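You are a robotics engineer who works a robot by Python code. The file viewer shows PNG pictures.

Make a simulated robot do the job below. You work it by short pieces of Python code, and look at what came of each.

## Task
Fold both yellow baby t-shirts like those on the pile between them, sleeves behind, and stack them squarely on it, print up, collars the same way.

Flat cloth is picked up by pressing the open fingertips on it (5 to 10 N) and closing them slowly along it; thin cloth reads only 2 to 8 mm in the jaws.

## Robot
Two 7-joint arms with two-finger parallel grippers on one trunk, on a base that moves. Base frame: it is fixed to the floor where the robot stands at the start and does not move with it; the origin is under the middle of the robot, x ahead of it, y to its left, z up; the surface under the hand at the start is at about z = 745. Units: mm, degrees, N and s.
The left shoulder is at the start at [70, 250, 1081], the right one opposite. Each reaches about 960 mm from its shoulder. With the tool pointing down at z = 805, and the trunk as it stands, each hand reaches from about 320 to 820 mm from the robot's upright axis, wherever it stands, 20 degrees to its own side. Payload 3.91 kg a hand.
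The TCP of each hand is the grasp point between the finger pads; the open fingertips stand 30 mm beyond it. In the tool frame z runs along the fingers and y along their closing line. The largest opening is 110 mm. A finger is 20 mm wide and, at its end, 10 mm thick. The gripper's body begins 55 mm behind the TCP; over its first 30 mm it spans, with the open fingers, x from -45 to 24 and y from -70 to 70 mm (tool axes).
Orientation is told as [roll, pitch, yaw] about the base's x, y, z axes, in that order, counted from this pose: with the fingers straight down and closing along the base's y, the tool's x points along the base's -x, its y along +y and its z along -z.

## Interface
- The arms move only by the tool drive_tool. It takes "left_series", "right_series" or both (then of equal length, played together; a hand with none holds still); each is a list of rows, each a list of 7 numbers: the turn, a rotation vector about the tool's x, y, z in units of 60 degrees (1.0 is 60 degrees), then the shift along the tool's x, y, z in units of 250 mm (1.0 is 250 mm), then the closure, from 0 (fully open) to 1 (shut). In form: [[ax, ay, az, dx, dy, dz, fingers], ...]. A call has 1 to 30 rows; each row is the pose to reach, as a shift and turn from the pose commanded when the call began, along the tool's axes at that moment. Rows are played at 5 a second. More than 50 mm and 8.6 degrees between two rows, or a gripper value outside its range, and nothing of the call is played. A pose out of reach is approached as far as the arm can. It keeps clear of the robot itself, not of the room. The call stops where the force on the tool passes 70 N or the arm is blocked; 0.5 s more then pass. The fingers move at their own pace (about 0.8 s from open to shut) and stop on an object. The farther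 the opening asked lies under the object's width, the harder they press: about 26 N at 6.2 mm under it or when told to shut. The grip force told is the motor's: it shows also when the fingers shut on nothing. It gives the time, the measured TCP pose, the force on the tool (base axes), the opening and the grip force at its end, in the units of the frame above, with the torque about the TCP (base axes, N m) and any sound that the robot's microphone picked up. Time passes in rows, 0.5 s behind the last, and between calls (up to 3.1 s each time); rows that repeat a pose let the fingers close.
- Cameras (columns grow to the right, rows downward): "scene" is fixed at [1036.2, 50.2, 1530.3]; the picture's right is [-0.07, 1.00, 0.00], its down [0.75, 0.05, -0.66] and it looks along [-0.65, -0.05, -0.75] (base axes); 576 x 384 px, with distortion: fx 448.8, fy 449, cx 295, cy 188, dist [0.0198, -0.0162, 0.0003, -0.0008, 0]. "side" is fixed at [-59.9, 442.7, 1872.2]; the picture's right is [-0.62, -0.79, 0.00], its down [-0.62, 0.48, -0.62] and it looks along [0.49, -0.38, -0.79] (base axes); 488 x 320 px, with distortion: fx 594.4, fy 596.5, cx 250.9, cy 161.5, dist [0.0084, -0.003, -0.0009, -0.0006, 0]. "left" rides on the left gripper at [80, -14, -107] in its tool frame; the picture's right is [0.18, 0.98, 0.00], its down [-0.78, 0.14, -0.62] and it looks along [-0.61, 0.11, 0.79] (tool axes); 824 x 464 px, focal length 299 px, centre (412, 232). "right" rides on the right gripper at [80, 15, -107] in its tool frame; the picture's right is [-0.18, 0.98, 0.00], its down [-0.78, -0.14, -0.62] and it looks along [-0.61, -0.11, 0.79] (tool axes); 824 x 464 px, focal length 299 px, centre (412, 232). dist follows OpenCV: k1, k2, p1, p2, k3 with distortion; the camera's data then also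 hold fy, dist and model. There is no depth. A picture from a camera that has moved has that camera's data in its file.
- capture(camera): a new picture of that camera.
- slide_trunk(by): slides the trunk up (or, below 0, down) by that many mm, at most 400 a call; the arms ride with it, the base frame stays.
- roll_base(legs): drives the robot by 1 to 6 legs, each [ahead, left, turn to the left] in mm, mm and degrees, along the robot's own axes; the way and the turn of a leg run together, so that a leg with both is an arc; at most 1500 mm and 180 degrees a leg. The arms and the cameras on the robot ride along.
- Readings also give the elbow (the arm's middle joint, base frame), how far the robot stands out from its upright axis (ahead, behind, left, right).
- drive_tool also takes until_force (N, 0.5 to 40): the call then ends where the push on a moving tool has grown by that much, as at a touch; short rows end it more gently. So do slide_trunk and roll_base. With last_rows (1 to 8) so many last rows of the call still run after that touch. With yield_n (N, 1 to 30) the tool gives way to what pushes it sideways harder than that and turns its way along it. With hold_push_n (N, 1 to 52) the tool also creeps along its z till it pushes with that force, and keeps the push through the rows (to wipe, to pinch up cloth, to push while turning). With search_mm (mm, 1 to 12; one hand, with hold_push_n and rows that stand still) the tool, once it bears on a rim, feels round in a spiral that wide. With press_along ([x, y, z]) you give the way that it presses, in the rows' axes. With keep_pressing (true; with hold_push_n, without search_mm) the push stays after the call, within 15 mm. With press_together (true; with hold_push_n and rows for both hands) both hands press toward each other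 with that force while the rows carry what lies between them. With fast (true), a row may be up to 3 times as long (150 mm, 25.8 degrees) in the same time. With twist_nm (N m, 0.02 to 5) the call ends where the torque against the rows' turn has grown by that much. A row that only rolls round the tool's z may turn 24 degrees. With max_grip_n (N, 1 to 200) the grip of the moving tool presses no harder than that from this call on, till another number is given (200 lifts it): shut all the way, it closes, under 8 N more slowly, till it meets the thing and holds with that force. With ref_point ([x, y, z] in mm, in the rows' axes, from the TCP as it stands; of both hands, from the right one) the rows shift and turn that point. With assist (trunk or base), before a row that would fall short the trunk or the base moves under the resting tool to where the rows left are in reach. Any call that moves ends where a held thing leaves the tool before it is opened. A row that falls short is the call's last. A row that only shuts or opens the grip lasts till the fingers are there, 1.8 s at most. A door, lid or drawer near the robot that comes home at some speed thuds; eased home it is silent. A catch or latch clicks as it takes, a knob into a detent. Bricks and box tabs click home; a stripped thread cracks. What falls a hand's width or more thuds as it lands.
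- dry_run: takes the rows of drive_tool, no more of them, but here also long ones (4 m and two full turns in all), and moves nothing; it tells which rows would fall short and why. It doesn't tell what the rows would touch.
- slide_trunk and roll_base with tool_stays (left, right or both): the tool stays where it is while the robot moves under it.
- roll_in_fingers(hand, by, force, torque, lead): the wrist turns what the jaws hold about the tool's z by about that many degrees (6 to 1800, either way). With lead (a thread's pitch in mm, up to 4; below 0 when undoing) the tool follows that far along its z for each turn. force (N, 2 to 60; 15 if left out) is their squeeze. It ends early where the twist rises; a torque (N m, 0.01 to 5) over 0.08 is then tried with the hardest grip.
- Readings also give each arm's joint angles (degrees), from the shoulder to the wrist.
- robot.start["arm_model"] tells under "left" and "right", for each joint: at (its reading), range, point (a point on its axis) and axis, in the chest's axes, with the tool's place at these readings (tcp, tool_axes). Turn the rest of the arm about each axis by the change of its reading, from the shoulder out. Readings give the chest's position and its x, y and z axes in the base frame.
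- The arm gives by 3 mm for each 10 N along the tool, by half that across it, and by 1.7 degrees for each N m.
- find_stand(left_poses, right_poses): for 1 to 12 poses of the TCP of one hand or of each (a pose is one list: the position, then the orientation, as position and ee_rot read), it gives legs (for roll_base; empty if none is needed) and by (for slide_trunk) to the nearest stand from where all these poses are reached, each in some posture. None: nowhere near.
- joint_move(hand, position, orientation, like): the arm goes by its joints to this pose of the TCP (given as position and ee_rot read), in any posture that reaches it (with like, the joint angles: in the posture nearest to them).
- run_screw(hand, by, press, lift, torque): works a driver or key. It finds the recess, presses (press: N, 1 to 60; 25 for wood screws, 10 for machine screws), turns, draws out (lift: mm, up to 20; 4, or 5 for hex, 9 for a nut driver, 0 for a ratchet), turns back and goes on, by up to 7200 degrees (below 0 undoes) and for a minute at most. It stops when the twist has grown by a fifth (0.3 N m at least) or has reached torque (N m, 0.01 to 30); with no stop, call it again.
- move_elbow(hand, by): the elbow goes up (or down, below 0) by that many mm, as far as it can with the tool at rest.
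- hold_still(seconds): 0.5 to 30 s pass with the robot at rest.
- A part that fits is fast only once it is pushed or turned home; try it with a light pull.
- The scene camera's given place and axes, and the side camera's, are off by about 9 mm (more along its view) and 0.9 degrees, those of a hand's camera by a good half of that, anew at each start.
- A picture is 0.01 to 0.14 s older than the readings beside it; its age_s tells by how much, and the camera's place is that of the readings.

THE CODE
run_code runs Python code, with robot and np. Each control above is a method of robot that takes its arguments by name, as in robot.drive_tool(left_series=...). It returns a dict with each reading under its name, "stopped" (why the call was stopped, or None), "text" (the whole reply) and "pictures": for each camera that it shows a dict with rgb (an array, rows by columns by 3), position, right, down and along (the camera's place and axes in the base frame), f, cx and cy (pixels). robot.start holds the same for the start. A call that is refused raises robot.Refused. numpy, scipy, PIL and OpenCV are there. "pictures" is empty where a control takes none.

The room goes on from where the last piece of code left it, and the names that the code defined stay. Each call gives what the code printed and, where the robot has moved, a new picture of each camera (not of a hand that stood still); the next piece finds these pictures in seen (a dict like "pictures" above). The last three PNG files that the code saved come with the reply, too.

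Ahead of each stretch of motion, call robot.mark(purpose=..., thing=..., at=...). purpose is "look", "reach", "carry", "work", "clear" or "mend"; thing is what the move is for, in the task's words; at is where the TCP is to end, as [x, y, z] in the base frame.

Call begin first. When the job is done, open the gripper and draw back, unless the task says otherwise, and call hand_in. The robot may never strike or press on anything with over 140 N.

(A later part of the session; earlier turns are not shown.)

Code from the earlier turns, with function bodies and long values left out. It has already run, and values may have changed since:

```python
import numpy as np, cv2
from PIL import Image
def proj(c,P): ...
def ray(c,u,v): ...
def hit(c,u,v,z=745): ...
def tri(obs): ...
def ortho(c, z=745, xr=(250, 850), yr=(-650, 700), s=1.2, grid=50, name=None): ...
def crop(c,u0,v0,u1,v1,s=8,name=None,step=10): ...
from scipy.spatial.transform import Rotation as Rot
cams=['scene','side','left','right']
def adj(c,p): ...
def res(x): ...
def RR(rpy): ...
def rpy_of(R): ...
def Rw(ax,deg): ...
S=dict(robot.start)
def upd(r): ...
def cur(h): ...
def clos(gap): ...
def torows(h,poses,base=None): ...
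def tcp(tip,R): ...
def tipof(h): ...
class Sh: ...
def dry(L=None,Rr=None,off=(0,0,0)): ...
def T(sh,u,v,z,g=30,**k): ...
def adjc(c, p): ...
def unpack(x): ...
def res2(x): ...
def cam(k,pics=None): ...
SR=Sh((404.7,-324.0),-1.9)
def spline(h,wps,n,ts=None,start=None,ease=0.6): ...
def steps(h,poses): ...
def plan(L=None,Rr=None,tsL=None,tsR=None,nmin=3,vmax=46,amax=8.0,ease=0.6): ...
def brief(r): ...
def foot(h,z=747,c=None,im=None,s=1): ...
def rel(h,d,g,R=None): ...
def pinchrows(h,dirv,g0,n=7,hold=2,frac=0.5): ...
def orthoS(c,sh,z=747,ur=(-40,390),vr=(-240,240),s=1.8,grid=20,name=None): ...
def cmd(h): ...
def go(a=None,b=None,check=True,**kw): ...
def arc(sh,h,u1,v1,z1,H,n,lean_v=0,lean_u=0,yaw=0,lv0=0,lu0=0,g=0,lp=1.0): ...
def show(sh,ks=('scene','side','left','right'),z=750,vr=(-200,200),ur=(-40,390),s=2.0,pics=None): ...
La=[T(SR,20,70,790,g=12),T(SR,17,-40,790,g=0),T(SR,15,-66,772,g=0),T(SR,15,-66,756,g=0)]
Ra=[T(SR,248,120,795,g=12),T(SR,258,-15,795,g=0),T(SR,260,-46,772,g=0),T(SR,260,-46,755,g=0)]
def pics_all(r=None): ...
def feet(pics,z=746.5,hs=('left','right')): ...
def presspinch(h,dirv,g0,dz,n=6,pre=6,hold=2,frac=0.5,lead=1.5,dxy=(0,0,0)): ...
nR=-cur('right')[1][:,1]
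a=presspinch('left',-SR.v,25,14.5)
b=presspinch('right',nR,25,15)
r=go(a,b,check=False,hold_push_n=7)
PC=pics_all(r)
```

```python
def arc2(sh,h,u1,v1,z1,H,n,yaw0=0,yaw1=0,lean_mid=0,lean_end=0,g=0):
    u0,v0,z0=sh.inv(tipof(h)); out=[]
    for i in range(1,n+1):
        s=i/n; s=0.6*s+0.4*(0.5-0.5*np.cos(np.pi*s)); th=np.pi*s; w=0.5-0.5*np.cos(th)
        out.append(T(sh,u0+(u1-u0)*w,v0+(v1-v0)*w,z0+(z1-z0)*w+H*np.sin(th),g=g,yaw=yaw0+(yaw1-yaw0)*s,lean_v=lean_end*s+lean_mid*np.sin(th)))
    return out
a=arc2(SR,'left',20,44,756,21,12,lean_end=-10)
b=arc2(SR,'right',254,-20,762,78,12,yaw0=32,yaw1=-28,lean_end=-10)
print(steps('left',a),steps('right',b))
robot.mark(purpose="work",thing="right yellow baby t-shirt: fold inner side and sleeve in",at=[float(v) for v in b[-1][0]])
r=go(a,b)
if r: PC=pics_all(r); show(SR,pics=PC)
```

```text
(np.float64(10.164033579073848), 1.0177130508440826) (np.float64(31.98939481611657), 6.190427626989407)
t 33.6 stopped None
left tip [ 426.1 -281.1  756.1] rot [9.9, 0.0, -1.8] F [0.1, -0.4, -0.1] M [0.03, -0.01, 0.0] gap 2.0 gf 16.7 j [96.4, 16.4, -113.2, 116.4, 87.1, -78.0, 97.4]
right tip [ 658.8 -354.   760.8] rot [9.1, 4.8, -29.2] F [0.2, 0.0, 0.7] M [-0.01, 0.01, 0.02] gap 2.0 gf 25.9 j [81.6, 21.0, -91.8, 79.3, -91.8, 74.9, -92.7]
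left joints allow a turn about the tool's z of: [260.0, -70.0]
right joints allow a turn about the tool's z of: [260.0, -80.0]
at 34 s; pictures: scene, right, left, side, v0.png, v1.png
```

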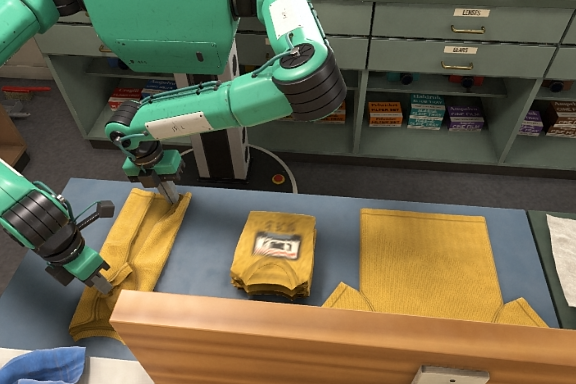

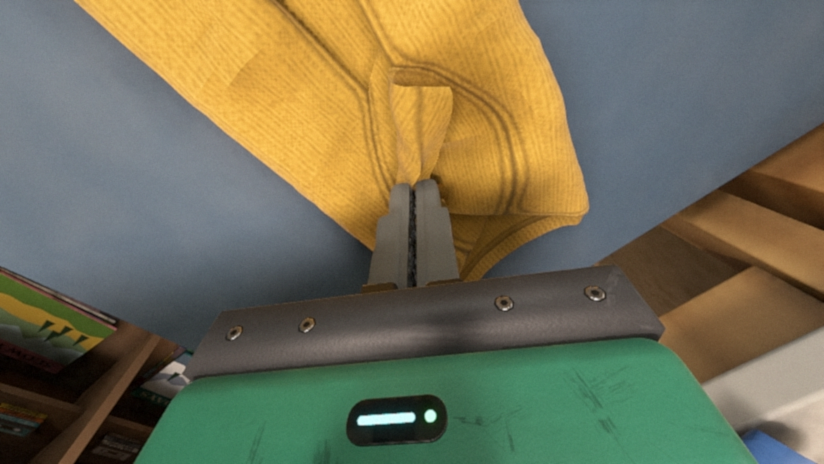

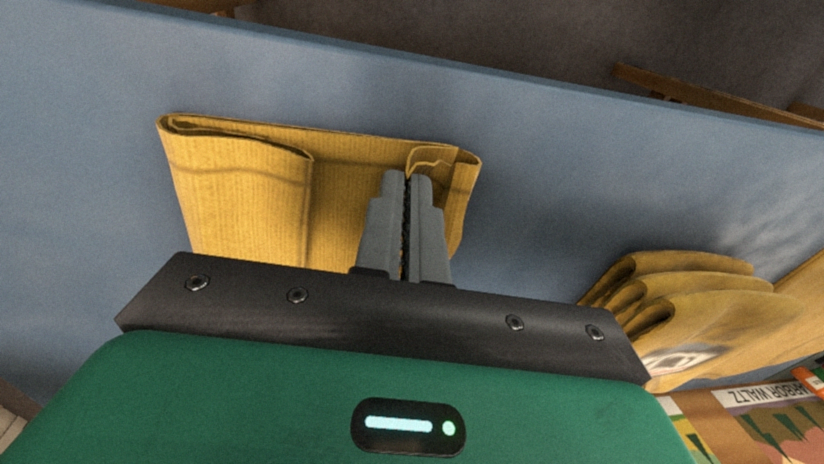

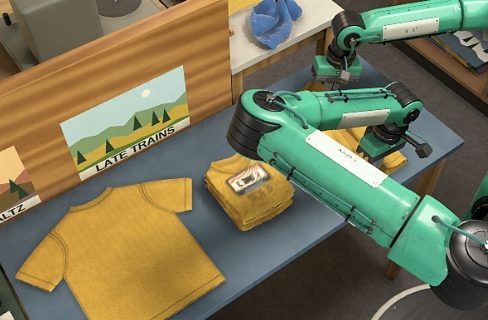

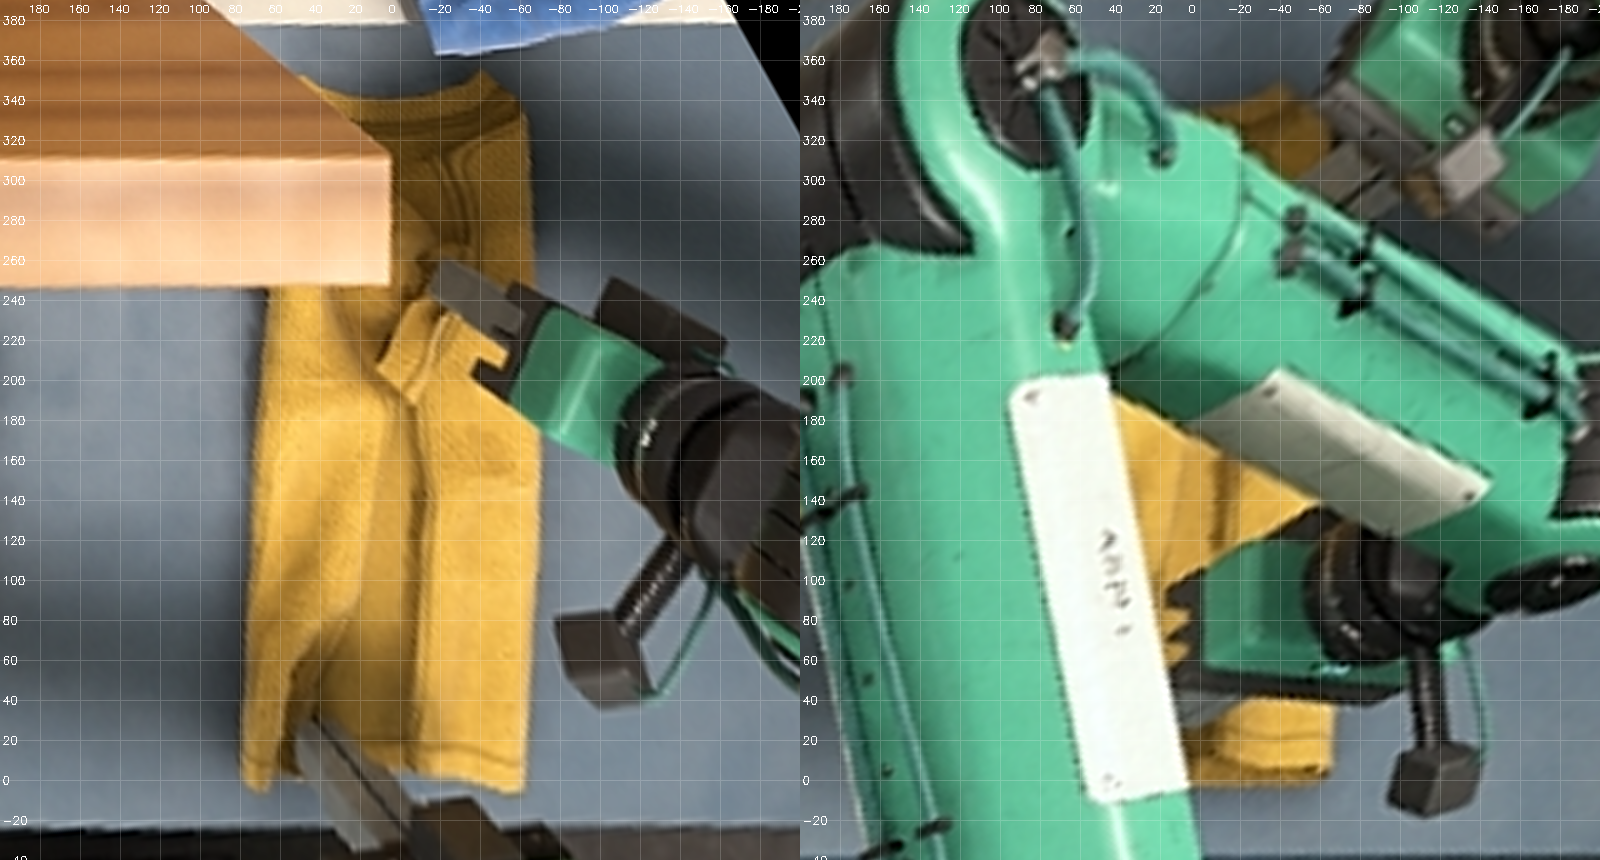

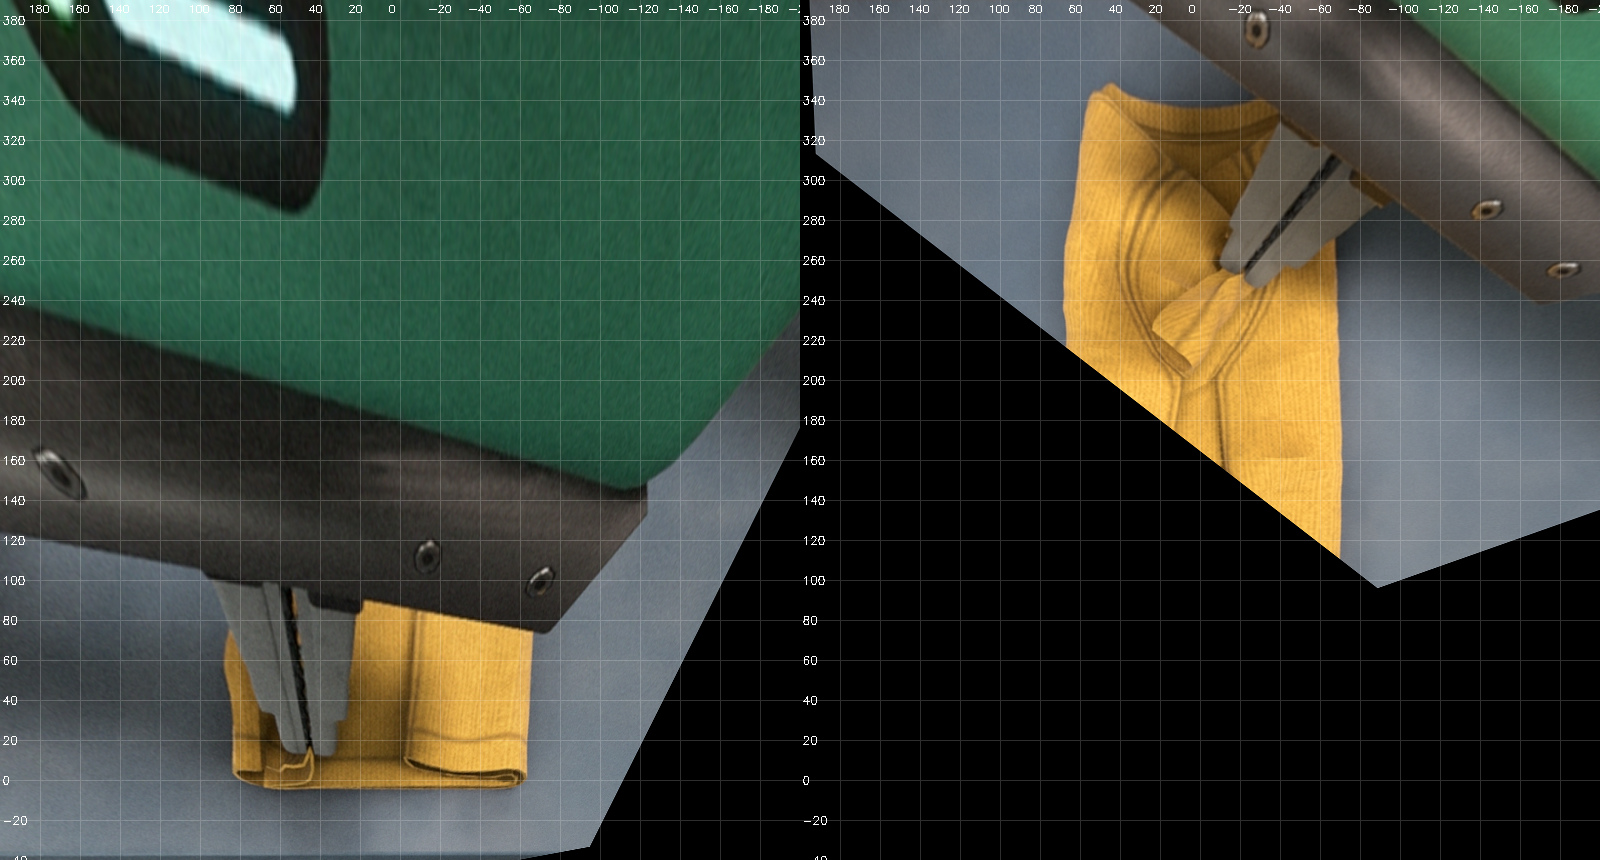

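```python
crop(PC['right']['rgb'],300,0,620,300,4,'c1.png');crop(PC['scene']['rgb'],55,175,205,350,6,'c2.png');crop(PC['left']['rgb'],140,90,500,270,4,'c3.png')
```

```text
at 34 s; pictures: c1.png, c2.png, c3.png
```

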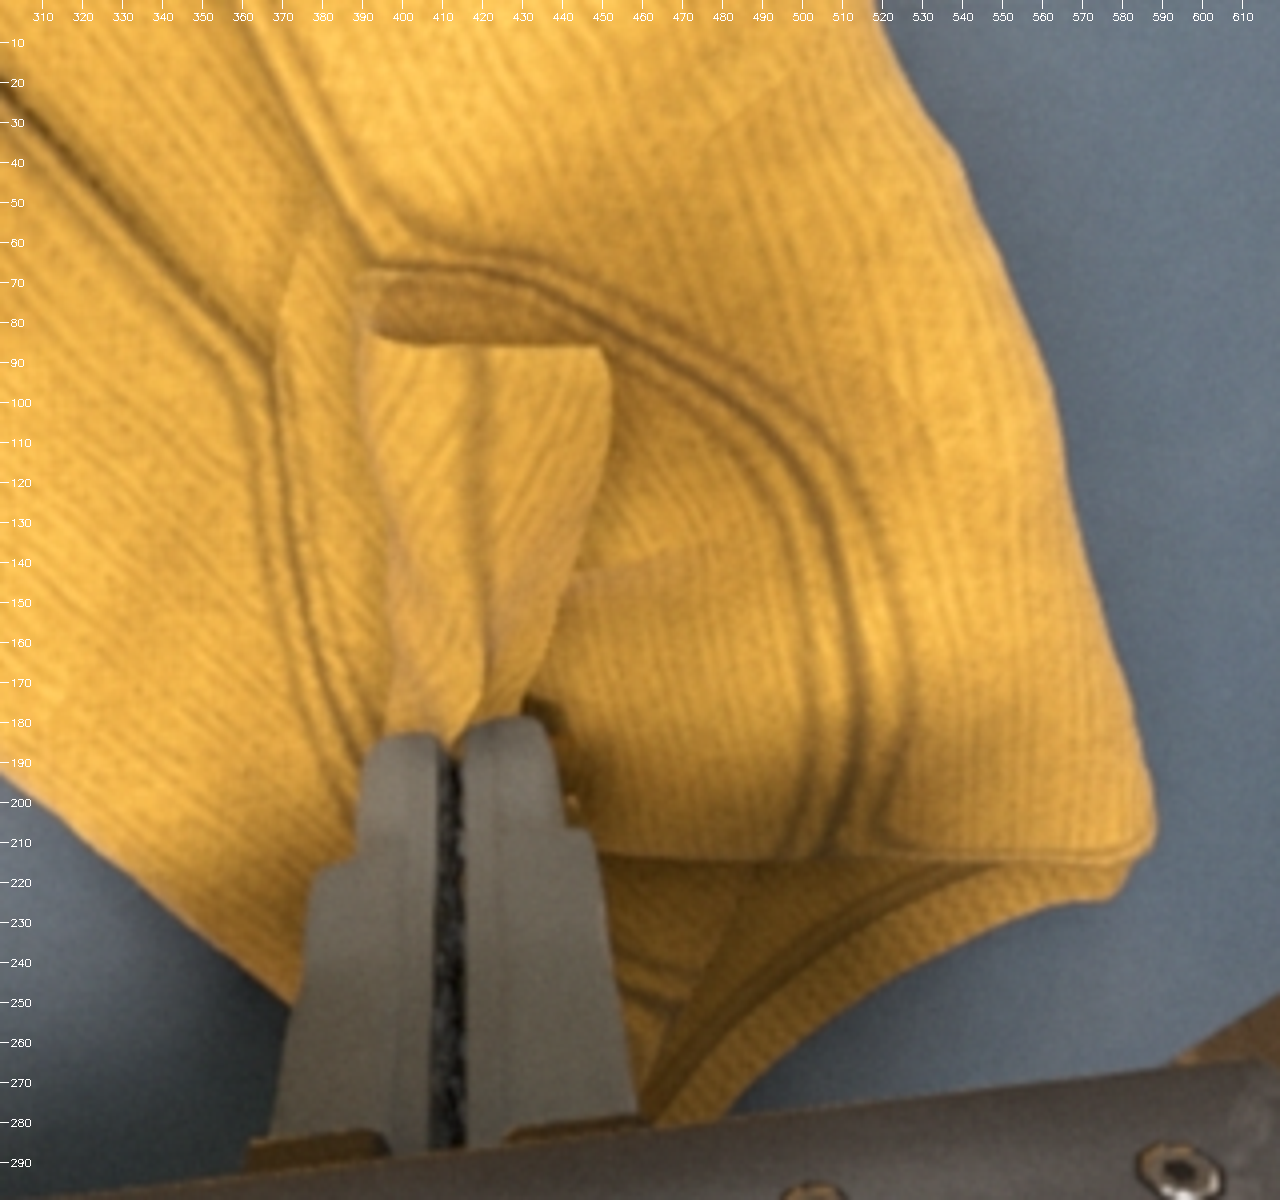

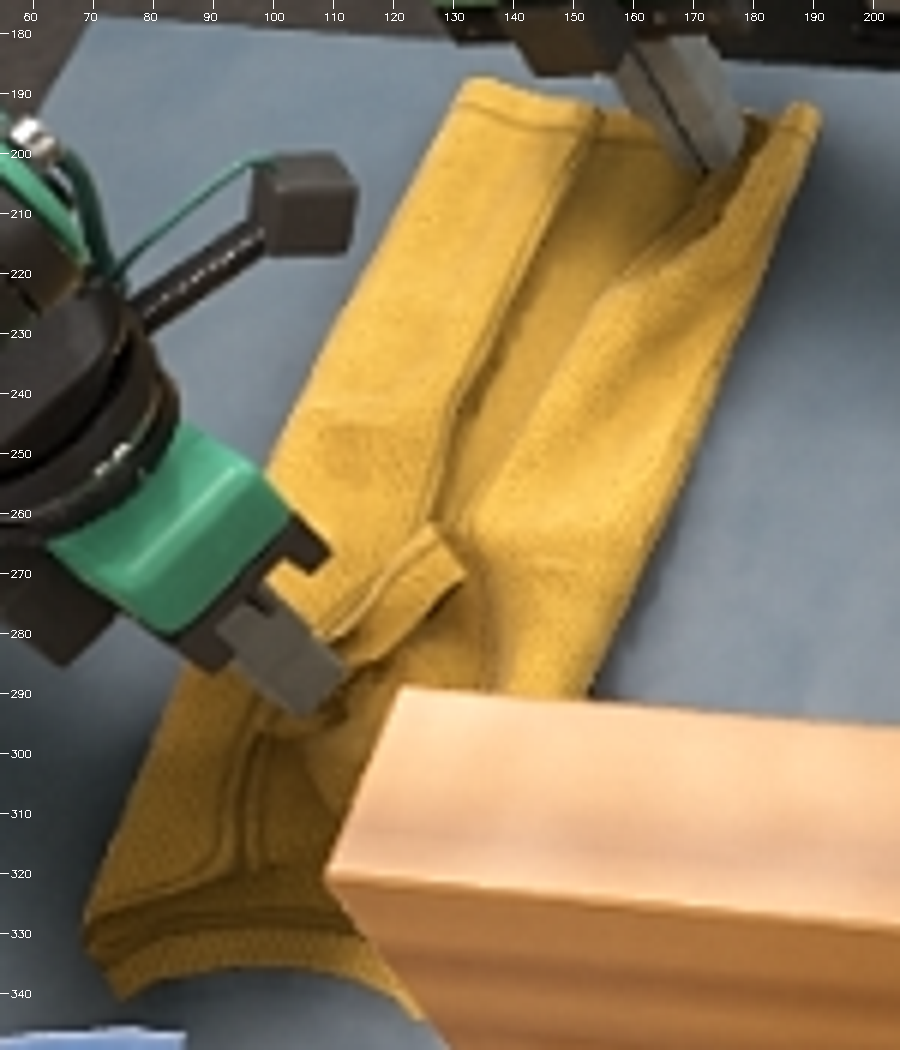

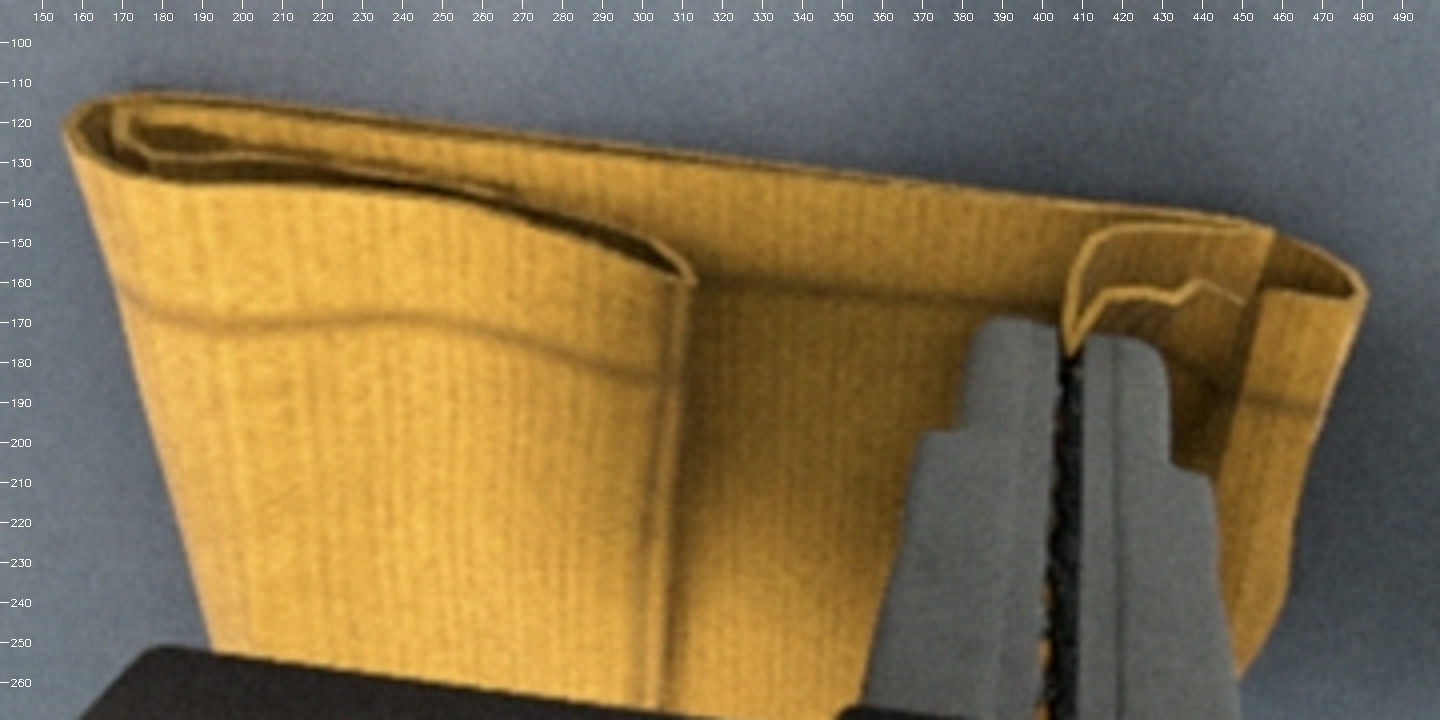

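```python
W=[T(SR,255,15,803,g=0,yaw=-18,lean_v=-6),T(SR,256,62,838,g=0,yaw=-5),T(SR,256,102,843,g=0,yaw=5),T(SR,256,108,824,g=0,yaw=8),T(SR,257,75,812,g=0,yaw=4),T(SR,258,40,793,g=0,yaw=-2,lean_v=-4),T(SR,258,5,772,g=0,yaw=-8,lean_v=-8),T(SR,258,-16,763,g=0,yaw=-12,lean_v=-10)]
S['right_finger_gap']=0
b=spline('right',W,18,ease=0.3); print(steps('right',b))
robot.mark(purpose="mend",thing="right yellow baby t-shirt: lay the inner sleeve again, wider",at=[float(v) for v in b[-1][0]])
r=go(None,b)
if r: PC=pics_all(r); show(SR,ks=('scene','right'),pics=PC,z=753)
```

```text
(np.float64(26.887876258308516), 4.167145519938315)
t 38.3 stopped None
left tip [ 426.2 -281.1  756. ] rot [9.9, 0.0, -1.8] F [0.3, -0.2, -0.1] M [0.0, 0.03, 0.01] gap 2.0 gf 16.9 j [96.4, 16.4, -113.2, 116.3, 87.1, -78.0, 97.4]
right tip [ 661.3 -347.9  763.5] rot [9.8, 1.8, -14.0] F [0.0, 0.2, 0.4] M [-0.04, 0.0, 0.02] gap 2.0 gf 25.9 j [81.8, 20.0, -91.6, 78.6, -92.2, 75.2, -107.8]
right joints allow a turn about the tool's z of: [280.0, -60.0]
at 38 s; pictures: scene, right, side, v0.png
```

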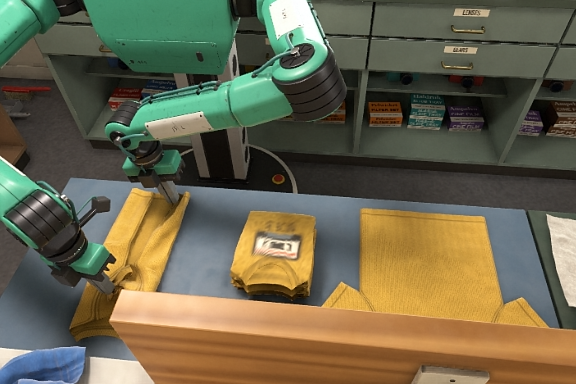

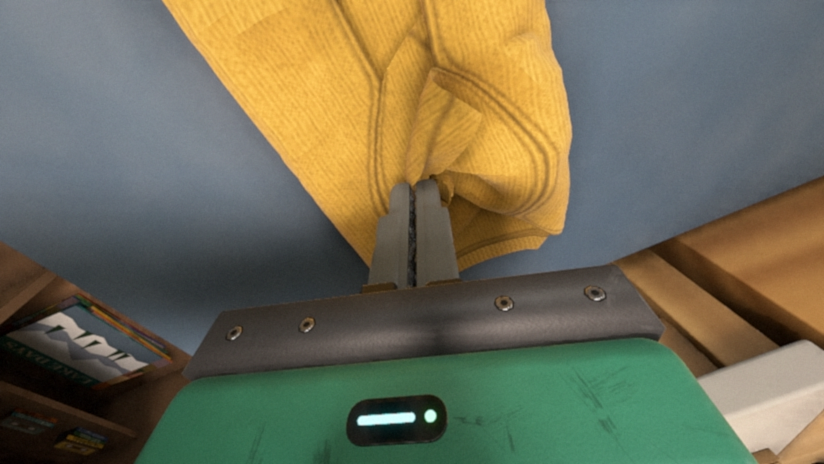

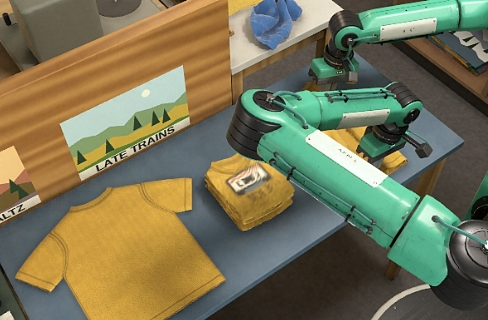

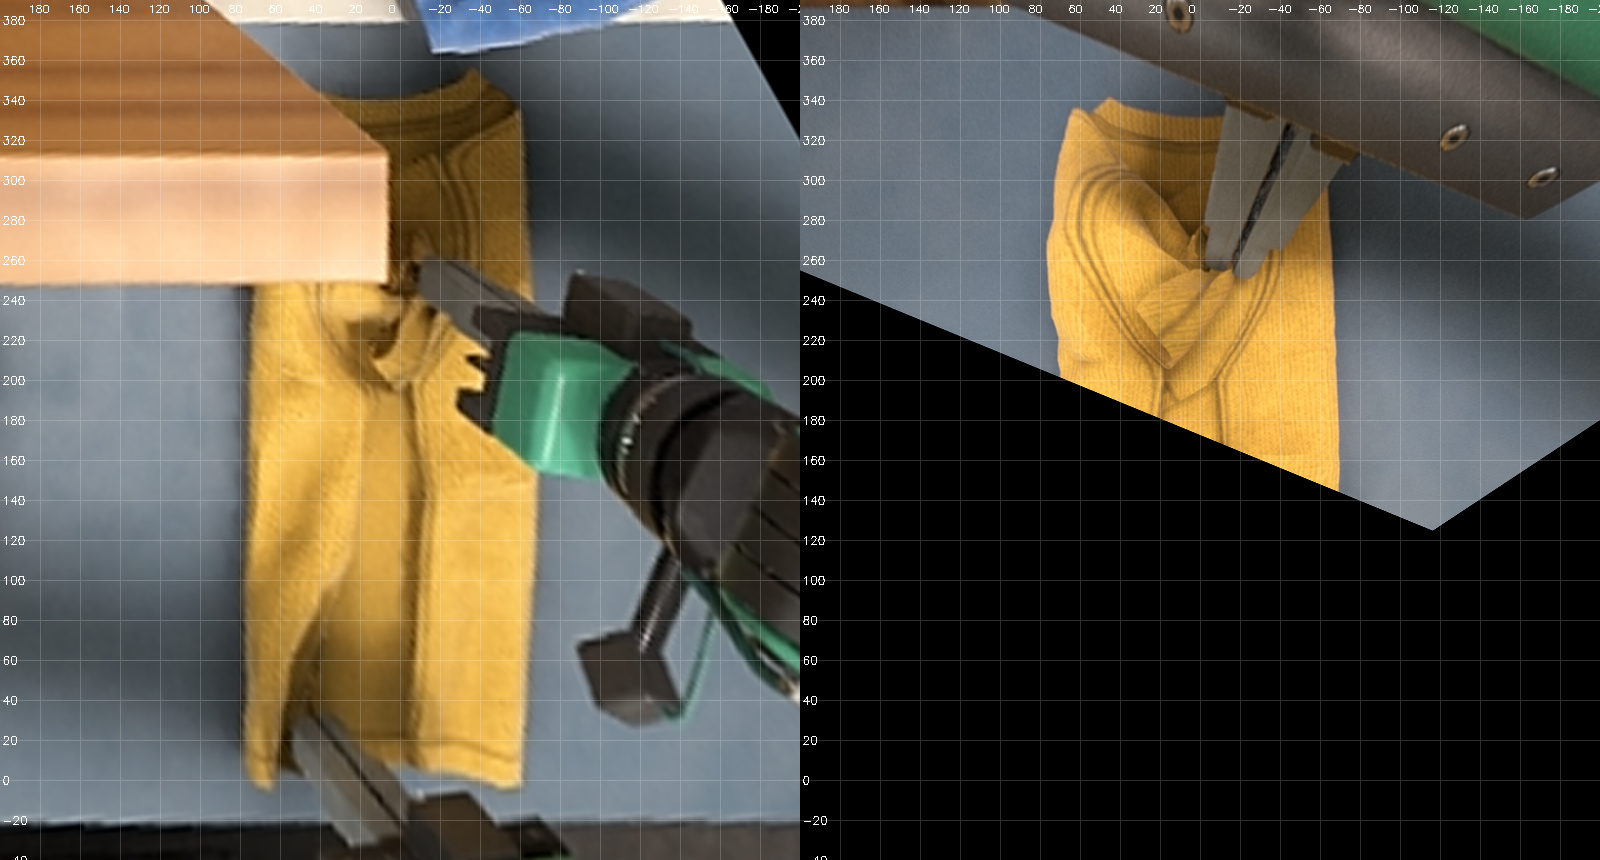

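```python
def pair(c,psi,s=100,luL=0,luR=0,lvL=12,lvR=-12,yL=-90,yR=-90,g=0):
    F=Sh((c[0],c[1]),psi)
    return T(F,0,s/2,c[2],g=g,yaw=yL,lean_v=lvL,lean_u=luL),T(F,0,-s/2,c[2],g=g,yaw=yR,lean_v=lvR,lean_u=luR)
def dryq(seq):
    L=[q[0] for q in seq];Rr=[q[1] for q in seq]
    try: t=robot.dry_run(left_series=torows('left',L),right_series=torows('right',Rr))['text']
    except robot.Refused as e: return 'REF '+str(e)
    import re
    return ' | '.join(re.sub(r'; (another|no clear|the last pose|with assist).*','',l).replace(' (1 is at the shoulder)','').replace('hand would fall short','') for l in t.split('\n'))
y0=-322
pre=[(T(SR,20,120,820),T(SR,150,-150,820))]
for s_ in (100,110):
  for lv in (8,12,16,20):
    print(s_,lv,'same',dryq(pre+[pair((430,y0,800),0,s_+30,lvL=lv,lvR=-lv),pair((430,y0,748),0,s_,lvL=lv,lvR=-lv),pair((580,y0,748),0,s_,lvL=lv,lvR=-lv),pair((580,y0,950),0,s_,lvL=lv,lvR=-lv)]))
  for lv in (0,5,10):
    mid=[(T(SR,20,120,820,yaw=-90),T(SR,150,-200,820,yaw=-130))]
    print(s_,lv,'opp',dryq(pre+mid+[pair((430,y0,800),0,s_+80,lvL=lv,lvR=-lv,yR=-260),pair((430,y0,748),0,s_,lvL=lv,lvR=-lv,yR=-270),pair((580,y0,748),0,s_,lvL=lv,lvR=-lv,yR=-270),pair((580,y0,950),0,s_,lvL=lv,lvR=-lv,yR=-270)]))
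```

```text
100 8 same every row is in reach
100 12 same every row is in reach
100 16 same every row is in reach
100 20 same every row is in reach
100 0 opp right : row 3, 4, 5, 6 (row 3: joint 7 at its end; short by 15.0 mm and 20.0 degrees
100 5 opp right : row 3, 4, 5, 6 (row 3: joint 7 at its end; short by 13.0 mm and 20.0 degrees
100 10 opp right : row 3, 4, 5, 6 (row 3: joint 7 at its end; short by 16.0 mm and 22.0 degrees
110 8 same every row is in reach
110 12 same every row is in reach
110 16 same every row is in reach
110 20 same every row is in reach
110 0 opp right : row 3, 4, 5, 6 (row 3: joint 7 at its end; short by 14.0 mm and 20.0 degrees
110 5 opp right : row 3, 4, 5, 6 (row 3: joint 7 at its end; short by 15.0 mm and 22.0 degrees
110 10 opp right : row 3, 4, 5, 6 (row 3: joint 7 at its end; short by 15.0 mm and 23.0 degrees
at 38 s; pictures: scene, side
```

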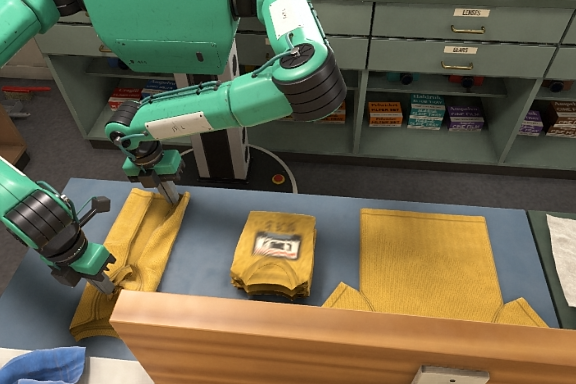

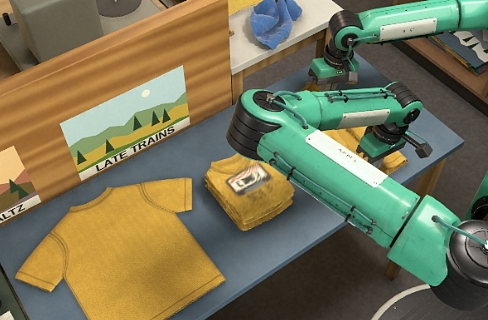

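```python
import time
def turnseq(sgn,xr,dy,near,far,lvN=0,lvF=0,s=100,xt=None,zt=985,y0=-321):
    # sgn +1: CCW (left hand passes near), -1: CW (right hand passes near)
    seq=[(T(SR,20,120,820),T(SR,150,-150,820)),pair((580,y0,800),0,s+20),pair((580,y0,950),0,s)]
    xt=xt or xr+150
    def st(c,psi,w):
        lvn=12+(lvN-12)*w; lvf=12+(lvF-12)*w
        if sgn>0: return pair(c,psi,s,luL=near*w,luR=far*w,lvL=lvn,lvR=-lvf)
        return pair(c,psi,s,luL=far*w,luR=near*w,lvL=lvf,lvR=-lvn)
    for k,psi in enumerate((30,60,90,112,135,157,180)):
        w=np.clip((psi-60)/110,0,1)
        seq.append(st((580+(xt-580)*psi/180,y0+dy*psi/180,zt),sgn*psi,w))
    for x,z in((xr+120,zt-40),(xr+60,880),(xr,815)): seq.append(st((x,y0+dy,z),sgn*180,1))
    return seq
t0=time.time()
for sgn in(1,-1):
    for near,far in((45,0),(45,-20),(60,0),(60,-20)):
        print(sgn,near,far,dryq(turnseq(sgn,480,0,near,far)))
print(time.time()-t0)
```

```text
1 45 0 left : row 10 (row 10: the arm would meet the other arm; short by 10.0 mm and 9.0 degrees | right : row 9, 10, 11, 12, 13 (row 9: joint 7 at its end; short by 9.0 mm and 13.0 degrees
1 45 -20 left : row 10, 11 (row 10: the arm would meet the other arm; short by 8.0 mm and 8.0 degrees | right : row 9, 10, 11, 12, 13 (row 9: joint 7 at its end; short by 11.0 mm and 17.0 degrees
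1 60 0 right : row 9, 10, 11, 12, 13 (row 9: joint 7 at its end; short by 9.0 mm and 13.0 degrees
1 60 -20 right : row 9, 10, 11, 12, 13 (row 9: joint 7 at its end; short by 11.0 mm and 17.0 degrees
-1 45 0 left : row 7, 8 (row 7: the arm would meet the other arm; short by 11.0 mm and 191.0 degrees | right : row 7, 8, 9, 10 (row 7: the arm would meet the other arm; short by 10.0 mm and 181.0 degrees
-1 45 -20 left : row 7, 8 (row 7: the arm would meet the other arm; short by 16.0 mm and 300.0 degrees | right : row 7, 8, 9, 10 (row 7: the arm would meet the other arm; short by 16.0 mm and 295.0 degrees
-1 60 0 left : row 7, 8 (row 7: the arm would meet the other arm; short by 11.0 mm and 190.0 degrees | right : row 7, 8, 9 (row 7: joint 7 at its end; short by 4.0 mm and 78.0 degrees
-1 60 -20 left : row 7, 8 (row 7: the arm would meet the other arm; short by 16.0 mm and 294.0 degrees | right : row 7, 8, 9 (row 7: the arm would meet the other arm; short by 14.0 mm and 293.0 degrees
11.122726678848267
at 38 s; pictures: scene, side
```

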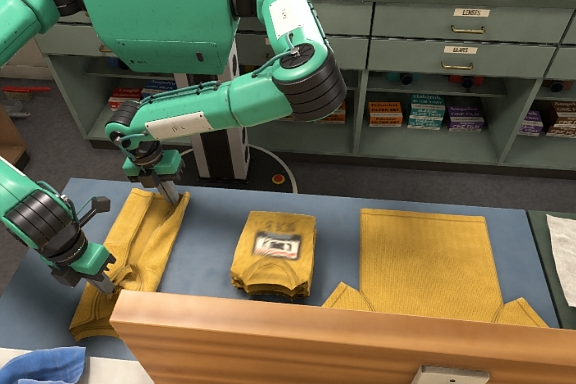

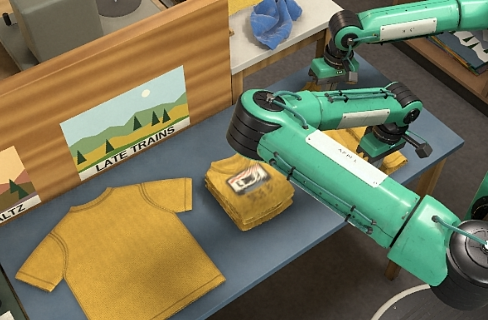

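```python
def torows(h,poses,base=None):
    p0,Ra=base if base is not None else cur(h)
    rows=[];prev=np.zeros(3)
    for p,R,g in poses:
        rv=Rot.from_matrix(Ra.T@R).as_rotvec(degrees=True); n=np.linalg.norm(rv)
        if n>1e-6:
            alt=rv/n*(n-360)
            if np.linalg.norm(alt-prev)<np.linalg.norm(rv-prev): rv=alt
        prev=rv
        d=Ra.T@(np.array(p)-p0)/250
        rows.append([*map(float,rv/60),*map(float,d),clos(g)])
    return rows
for dy in (-100,0,100):
    for near,far in((30,0),(45,0),(45,-15),(60,0),(60,15)):
        print(dy,near,far,dryq(turnseq(-1,480,dy,near,far)))
```

```text
-100 30 0 left : row 9, 10, 11, 12, 13 (row 9: joint 7 at its end; short by 16.0 mm and 15.0 degrees | right : row 10 (row 10: the arm would meet the other arm; short by 6.0 mm and 6.0 degrees
-100 45 0 left : row 9, 10, 11, 12, 13 (row 9: joint 7 at its end; short by 16.0 mm and 15.0 degrees | right : row 13 (row 13: joint 5, 7 at its end; short by 7.0 mm and 0.0 degrees
-100 45 -15 left : row 9, 10, 11, 12, 13 (row 9: joint 7 at its end; short by 20.0 mm and 18.0 degrees | right : row 13 (row 13: joint 5, 7 at its end; short by 7.0 mm and 0.0 degrees
-100 60 0 left : row 9, 10, 11, 12, 13 (row 9: joint 7 at its end; short by 16.0 mm and 15.0 degrees | right : row 12, 13 (row 12: joint 5, 7 at its end; short by 54.0 mm and 0.0 degrees
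-100 60 15 left : row 9, 10, 11, 12, 13 (row 9: joint 7 at its end; short by 8.0 mm and 9.0 degrees | right : row 12, 13 (row 12: joint 5, 7 at its end; short by 54.0 mm and 0.0 degrees
0 30 0 left : row 9, 10, 11, 12, 13 (row 9: joint 7 at its end; short by 8.0 mm and 13.0 degrees | right : row 10, 13 (row 10: the arm would meet the other arm; short by 17.0 mm and 20.0 degrees
0 45 0 left : row 9, 10, 11, 12, 13 (row 9: joint 7 at its end; short by 6.0 mm and 12.0 degrees | right : row 13 (row 13: joint 5, 6, 7 at its end; short by 33.0 mm and 0.0 degrees
0 45 -15 left : row 9, 10, 11, 12, 13 (row 9: joint 7 at its end; short by 10.0 mm and 16.0 degrees | right : row 13 (row 13: joint 5, 6, 7 at its end; short by 33.0 mm and 0.0 degrees
0 60 0 left : row 9, 10, 11, 12, 13 (row 9: joint 7 at its end; short by 6.0 mm and 12.0 degrees | right : row 12, 13 (row 12: joint 5, 7 at its end; short by 79.0 mm and 0.0 degrees
0 60 15 left : row 9, 10, 11, 12, 13 (row 9: joint 7 at its end; short by 5.0 mm and 6.0 degrees | right : row 12, 13 (row 12: joint 5, 7 at its end; short by 79.0 mm and 0.0 degrees
100 30 0 left : row 9, 10, 11, 12, 13 (row 9: joint 7 at its end; short by 7.0 mm and 15.0 degrees | right : row 10 (row 10: the arm would meet the other arm; short by 31.0 mm and 29.0 degrees
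100 45 0 left : row 9, 10, 11, 12, 13 (row 9: joint 7 at its end; short by 7.0 mm and 15.0 degrees | right : row 10, 13 (row 10: the arm would meet the other arm; short by 6.0 mm and 4.0 degrees
100 45 -15 left : row 9, 10, 11, 12, 13 (row 9: joint 6, 7 at its end; short by 5.0 mm and 17.0 degrees | right : row 10, 13 (row 10: the arm would meet the other arm; short by 18.0 mm and 19.0 degrees
100 60 0 left : row 9, 10, 11, 12, 13 (row 9: joint 7 at its end; short by 7.0 mm and 15.0 degrees | right : row 11, 12, 13 (row 11: joint 5, 7 at its end; short by 10.0 mm and 1.0 degrees
100 60 15 left : row 9, 10, 11, 12, 13 (row 9: joint 7 at its end; short by 5.0 mm and 10.0 degrees | right : row 11, 12, 13 (row 11: joint 5, 7 at its end; short by 10.0 mm and 1.0 degrees
at 38 s; pictures: scene, side
```

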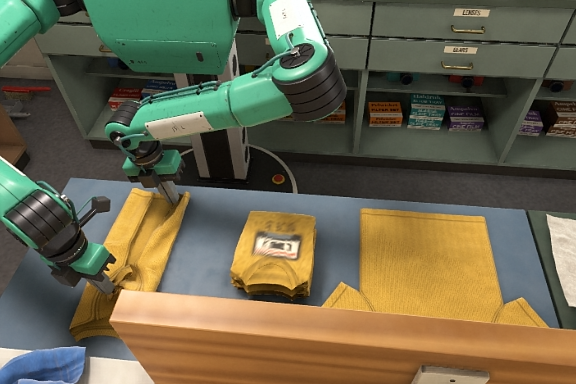

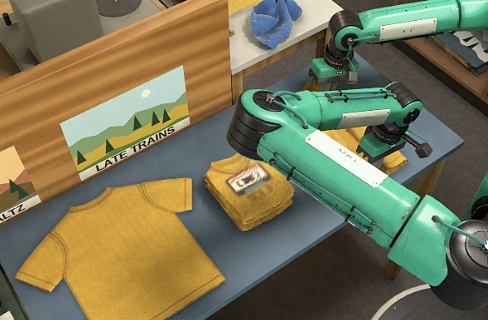

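```python
def turnseq(sgn,xr,dy,near,far,lvN=0,lvF=0,s=100,xt=None,zt=985,y0=-321,offF=0,offN=0,dz=0):
    seq=[(T(SR,20,120,820),T(SR,150,-150,820)),pair((580,y0,800),0,s+20),pair((580,y0,950),0,s)]
    xt=xt or xr+150
    def st(c,psi,w):
        lvn=12+(lvN-12)*w; lvf=12+(lvF-12)*w
        if sgn>0: return pair(c,psi,s,luL=near*w,luR=far*w,lvL=lvn,lvR=-lvf,yR=-90-offF*w,yL=-90-offN*w)
        return pair(c,psi,s,luL=far*w,luR=near*w,lvL=lvf,lvR=-lvn,yL=-90+offF*w,yR=-90+offN*w)
    for k,psi in enumerate((30,60,90,112,135,157,180)):
        w=np.clip((psi-60)/110,0,1)
        seq.append(st((580+(xt-580)*psi/180,y0+dy*psi/180,zt+dz),sgn*psi,w))
    for x,z in((xr+120,zt-40),(xr+60,880),(xr,815)): seq.append(st((x,y0+dy,z+dz),sgn*180,1))
    return seq
for dy in (100,200,290):
    for near,far in((45,0),(60,15)):
        print('CCW',dy,near,far,dryq(turnseq(1,480,dy,near,far)))
for xr in (480,540):
  for dy in (-290,-200,-100):
    for near,far,offF in((45,10,0),(45,10,20)):
        print('CW',xr,dy,near,far,offF,dryq(turnseq(-1,xr,dy,near,far,offF=offF)))
```

```text
CCW 100 45 0 left : row 10 (row 10: the arm would meet the other arm; short by 5.0 mm and 5.0 degrees | right : row 9, 10, 11, 12, 13 (row 9: joint 7 at its end; short by 16.0 mm and 14.0 degrees
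CCW 100 60 15 right : row 9, 10, 11, 12 (row 9: joint 7 at its end; short by 8.0 mm and 8.0 degrees
CCW 200 45 0 right : row 9, 10, 11, 12, 13 (row 9: joint 2, 7 at its end; short by 35.0 mm and 22.0 degrees
CCW 200 60 15 right : row 9, 10, 11, 12, 13 (row 9: joint 2, 7 at its end; short by 26.0 mm and 17.0 degrees
CCW 290 45 0 left : row 13 (row 13: joint 4, 7 at its end; short by 9.0 mm and 0.0 degrees | right : row 7, 8, 9, 10, 11, 12, 13 (row 7: joint 2 at its end; short by 23.0 mm and 8.0 degrees
CCW 290 60 15 left : row 13 (row 13: joint 4, 7 at its end; short by 53.0 mm and 0.0 degrees | right : row 7, 8, 9, 10, 11, 12, 13 (row 7: joint 2 at its end; short by 38.0 mm and 15.0 degrees
CW 480 -290 45 10 0 left : row 7, 8, 9, 10, 11, 12, 13 (row 7: joint 2 at its end; short by 30.0 mm and 12.0 degrees | right : row 13 (row 13: joint 4, 7 at its end; short by 5.0 mm and 0.0 degrees
CW 480 -290 45 10 20 left : row 7, 8, 9, 10, 11, 12, 13 (row 7: joint 2 at its end; short by 30.0 mm and 10.0 degrees | right : row 13 (row 13: joint 4, 7 at its end; short by 5.0 mm and 0.0 degrees
CW 480 -200 45 10 0 left : row 9, 10, 11, 12, 13 (row 9: joint 2, 7 at its end; short by 28.0 mm and 19.0 degrees
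CW 480 -200 45 10 20 left : row 10, 11 (row 10: joint 2, 7 at its end; short by 23.0 mm and 18.0 degrees
CW 480 -100 45 10 0 left : row 9, 10, 11, 12, 13 (row 9: joint 7 at its end; short by 11.0 mm and 11.0 degrees | right : row 13 (row 13: joint 5, 7 at its end; short by 7.0 mm and 0.0 degrees
CW 480 -100 45 10 20 left : row 10 (row 10: joint 7 at its end; short by 8.0 mm and 9.0 degrees | right : row 13 (row 13: joint 5, 7 at its end; short by 7.0 mm and 0.0 degrees
CW 540 -290 45 10 0 left : row 6, 7, 8, 9, 10, 11, 12, 13 (row 6: joint 2 at its end; short by 7.0 mm and 2.0 degrees
CW 540 -290 45 10 20 left : row 6, 7, 8, 9, 10, 11, 12, 13 (row 6: joint 2 at its end; short by 7.0 mm and 2.0 degrees
CW 540 -200 45 10 0 left : row 7, 8, 9, 10, 11, 12, 13 (row 7: joint 2 at its end; short by 13.0 mm and 6.0 degrees
CW 540 -200 45 10 20 left : row 7, 8, 9, 10, 11, 12 (row 7: joint 2 at its end; short by 13.0 mm and 5.0 degrees
CW 540 -100 45 10 0 left : row 9, 10, 11, 12, 13 (row 9: joint 7 at its end; short by 25.0 mm and 27.0 degrees
CW 540 -100 45 10 20 left : row 10, 11, 12 (row 10: joint 7 at its end; short by 18.0 mm and 25.0 degrees | right : row 10 (row 10: the arm would meet the other arm; short by 8.0 mm and 6.0 degrees
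at 38 s; pictures: scene, side
```

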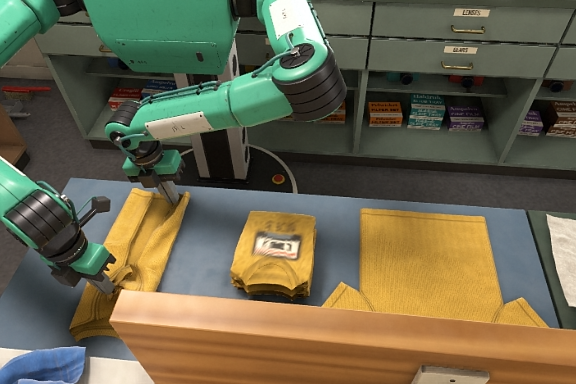

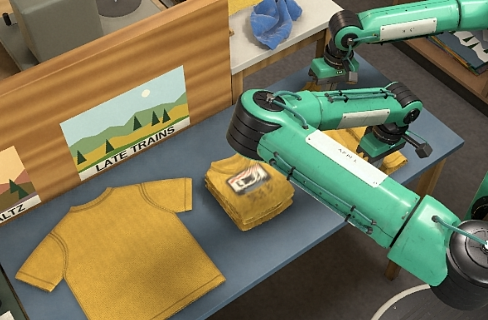

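```python
def emu(seq,base):
    bx,by,h=base; cx,cy,ch=S['robot x, y, heading']; M=Rw([0,0,1],ch-h)
    return [tuple((M@(np.array(p)-[bx,by,0])+[cx,cy,0],M@R,g) for p,R,g in q) for q in seq]
def turnseq2(sgn,base,near,far,lvN=4,lvF=4,s=100,zt=990,offF=0,offN=0,xm=600):
    pre=[(T(SR,20,120,820),T(SR,150,-150,820)),pair((580,-321,800),0,s+20),pair((580,-321,zt),0,s)]
    h=base[2]
    def st(c,psi,w):
        lvn=12+(lvN-12)*w; lvf=12+(lvF-12)*w
        if sgn>0: return pair(c,psi,s,luL=near*w,luR=far*w,lvL=lvn,lvR=-lvf,yR=-90-offF*w,yL=-90-offN*w)
        return pair(c,psi,s,luL=far*w,luR=near*w,lvL=lvf,lvR=-lvn,yL=-90+offF*w,yR=-90+offN*w)
    c0=np.array(base[:2])+580*np.array([np.cos(np.radians(h)),np.sin(np.radians(h))]); c1=np.array([645,-37.])
    seq=[];pe=sgn*180-3
    for f in (0.2,0.4,0.55,0.7,0.85,1.0):
        w=np.clip((f-0.3)/0.65,0,1); c=c0+(c1-c0)*f**2
        seq.append(st((*c,zt),h+(pe-h)*f,w))
    for x,y,z in((600,-35,zt-45),(540,-32,880),(480,-29,815)): seq.append(st((x,y,z),pe,1))
    return pre+emu(seq,base)
for base in((0,-321,30),(20,-321,40),(20,-380,45),(0,-321,45)):
    for near,far in((30,10),(45,15),(45,30)):
        print('CCW',base,near,far,dryq(turnseq2(1,base,near,far)))
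for base in((0,270,-35),(20,270,-45),(20,320,-45)):
    for near,far in((30,10),(45,15),(45,30)):
        print('CW',base,near,far,dryq(turnseq2(-1,base,near,far)))
```

```text
CCW (0, -321, 30) 30 10 left : row 8, 9, 10 (row 8: the arm would meet the other arm; short by 10.0 mm and 5.0 degrees | right : row 9, 10, 12 (row 9: joint 7 at its end; short by 12.0 mm and 14.0 degrees
CCW (0, -321, 30) 45 15 right : row 9, 10 (row 9: joint 7 at its end; short by 11.0 mm and 12.0 degrees
CCW (0, -321, 30) 45 30 left : row 8, 9, 10 (row 8: the arm would meet the other arm; short by 38.0 mm and 20.0 degrees | right : row 9 (row 9: the arm would meet the other arm; short by 3.0 mm and 4.0 degrees
CCW (20, -321, 40) 30 10 left : row 8, 9 (row 8: the arm would meet the other arm; short by 32.0 mm and 11.0 degrees | right : row 9, 10, 11, 12 (row 9: joint 7 at its end; short by 6.0 mm and 4.0 degrees
CCW (20, -321, 40) 45 15 every row is in reach
CCW (20, -321, 40) 45 30 left : row 8, 9, 10 (row 8: the arm would meet the other arm; short by 52.0 mm and 19.0 degrees | right : row 10, 11, 12 (row 10: the arm would meet the other arm; short by 53.0 mm and 0.0 degrees
CCW (20, -380, 45) 30 10 left : row 8, 9 (row 8: the arm would meet the other arm; short by 35.0 mm and 11.0 degrees | right : row 9, 10, 11, 12 (row 9: joint 7 at its end; short by 8.0 mm and 4.0 degrees
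CCW (20, -380, 45) 45 15 every row is in reach
CCW (20, -380, 45) 45 30 left : row 8, 9 (row 8: the arm would meet the other arm; short by 55.0 mm and 19.0 degrees | right : row 10, 11, 12 (row 10: the arm would meet the other arm; short by 53.0 mm and 0.0 degrees
CCW (0, -321, 45) 30 10 left : row 8, 9 (row 8: the arm would meet the other arm; short by 39.0 mm and 11.0 degrees | right : row 9, 10, 11, 12 (row 9: joint 7 at its end; short by 9.0 mm and 3.0 degrees
CCW (0, -321, 45) 45 15 right : row 9 (row 9: joint 7 at its end; short by 4.0 mm and 1.0 degrees
CCW (0, -321, 45) 45 30 left : row 8, 9 (row 8: the arm would meet the other arm; short by 65.0 mm and 19.0 degrees | right : row 10, 11, 12 (row 10: the arm would meet the other arm; short by 53.0 mm and 0.0 degrees
CW (0, 270, -35) 30 10 left : row 9, 10, 11 (row 9: joint 7 at its end; short by 19.0 mm and 18.0 degrees | right : row 9 (row 9: the arm would meet the other arm; short by 42.0 mm and 16.0 degrees
CW (0, 270, -35) 45 15 left : row 9, 10 (row 9: joint 7 at its end; short by 16.0 mm and 15.0 degrees
CW (0, 270, -35) 45 30 left : row 9 (row 9: the arm would meet the other arm; short by 5.0 mm and 4.0 degrees | right : row 9 (row 9: the arm would meet the other arm; short by 41.0 mm and 18.0 degrees
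CW (20, 270, -45) 30 10 left : row 9, 10 (row 9: joint 7 at its end; short by 14.0 mm and 6.0 degrees | right : row 9 (row 9: the arm would meet the other arm; short by 22.0 mm and 5.0 degrees
CW (20, 270, -45) 45 15 left : row 9 (row 9: joint 7 at its end; short by 9.0 mm and 4.0 degrees
CW (20, 270, -45) 45 30 every row is in reach
CW (20, 320, -45) 30 10 left : row 9, 10 (row 9: joint 7 at its end; short by 17.0 mm and 9.0 degrees | right : row 9 (row 9: the arm would meet the other arm; short by 33.0 mm and 10.0 degrees
CW (20, 320, -45) 45 15 left : row 9, 10 (row 9: joint 7 at its end; short by 14.0 mm and 8.0 degrees
CW (20, 320, -45) 45 30 every row is in reach
at 38 s; pictures: scene, side
```

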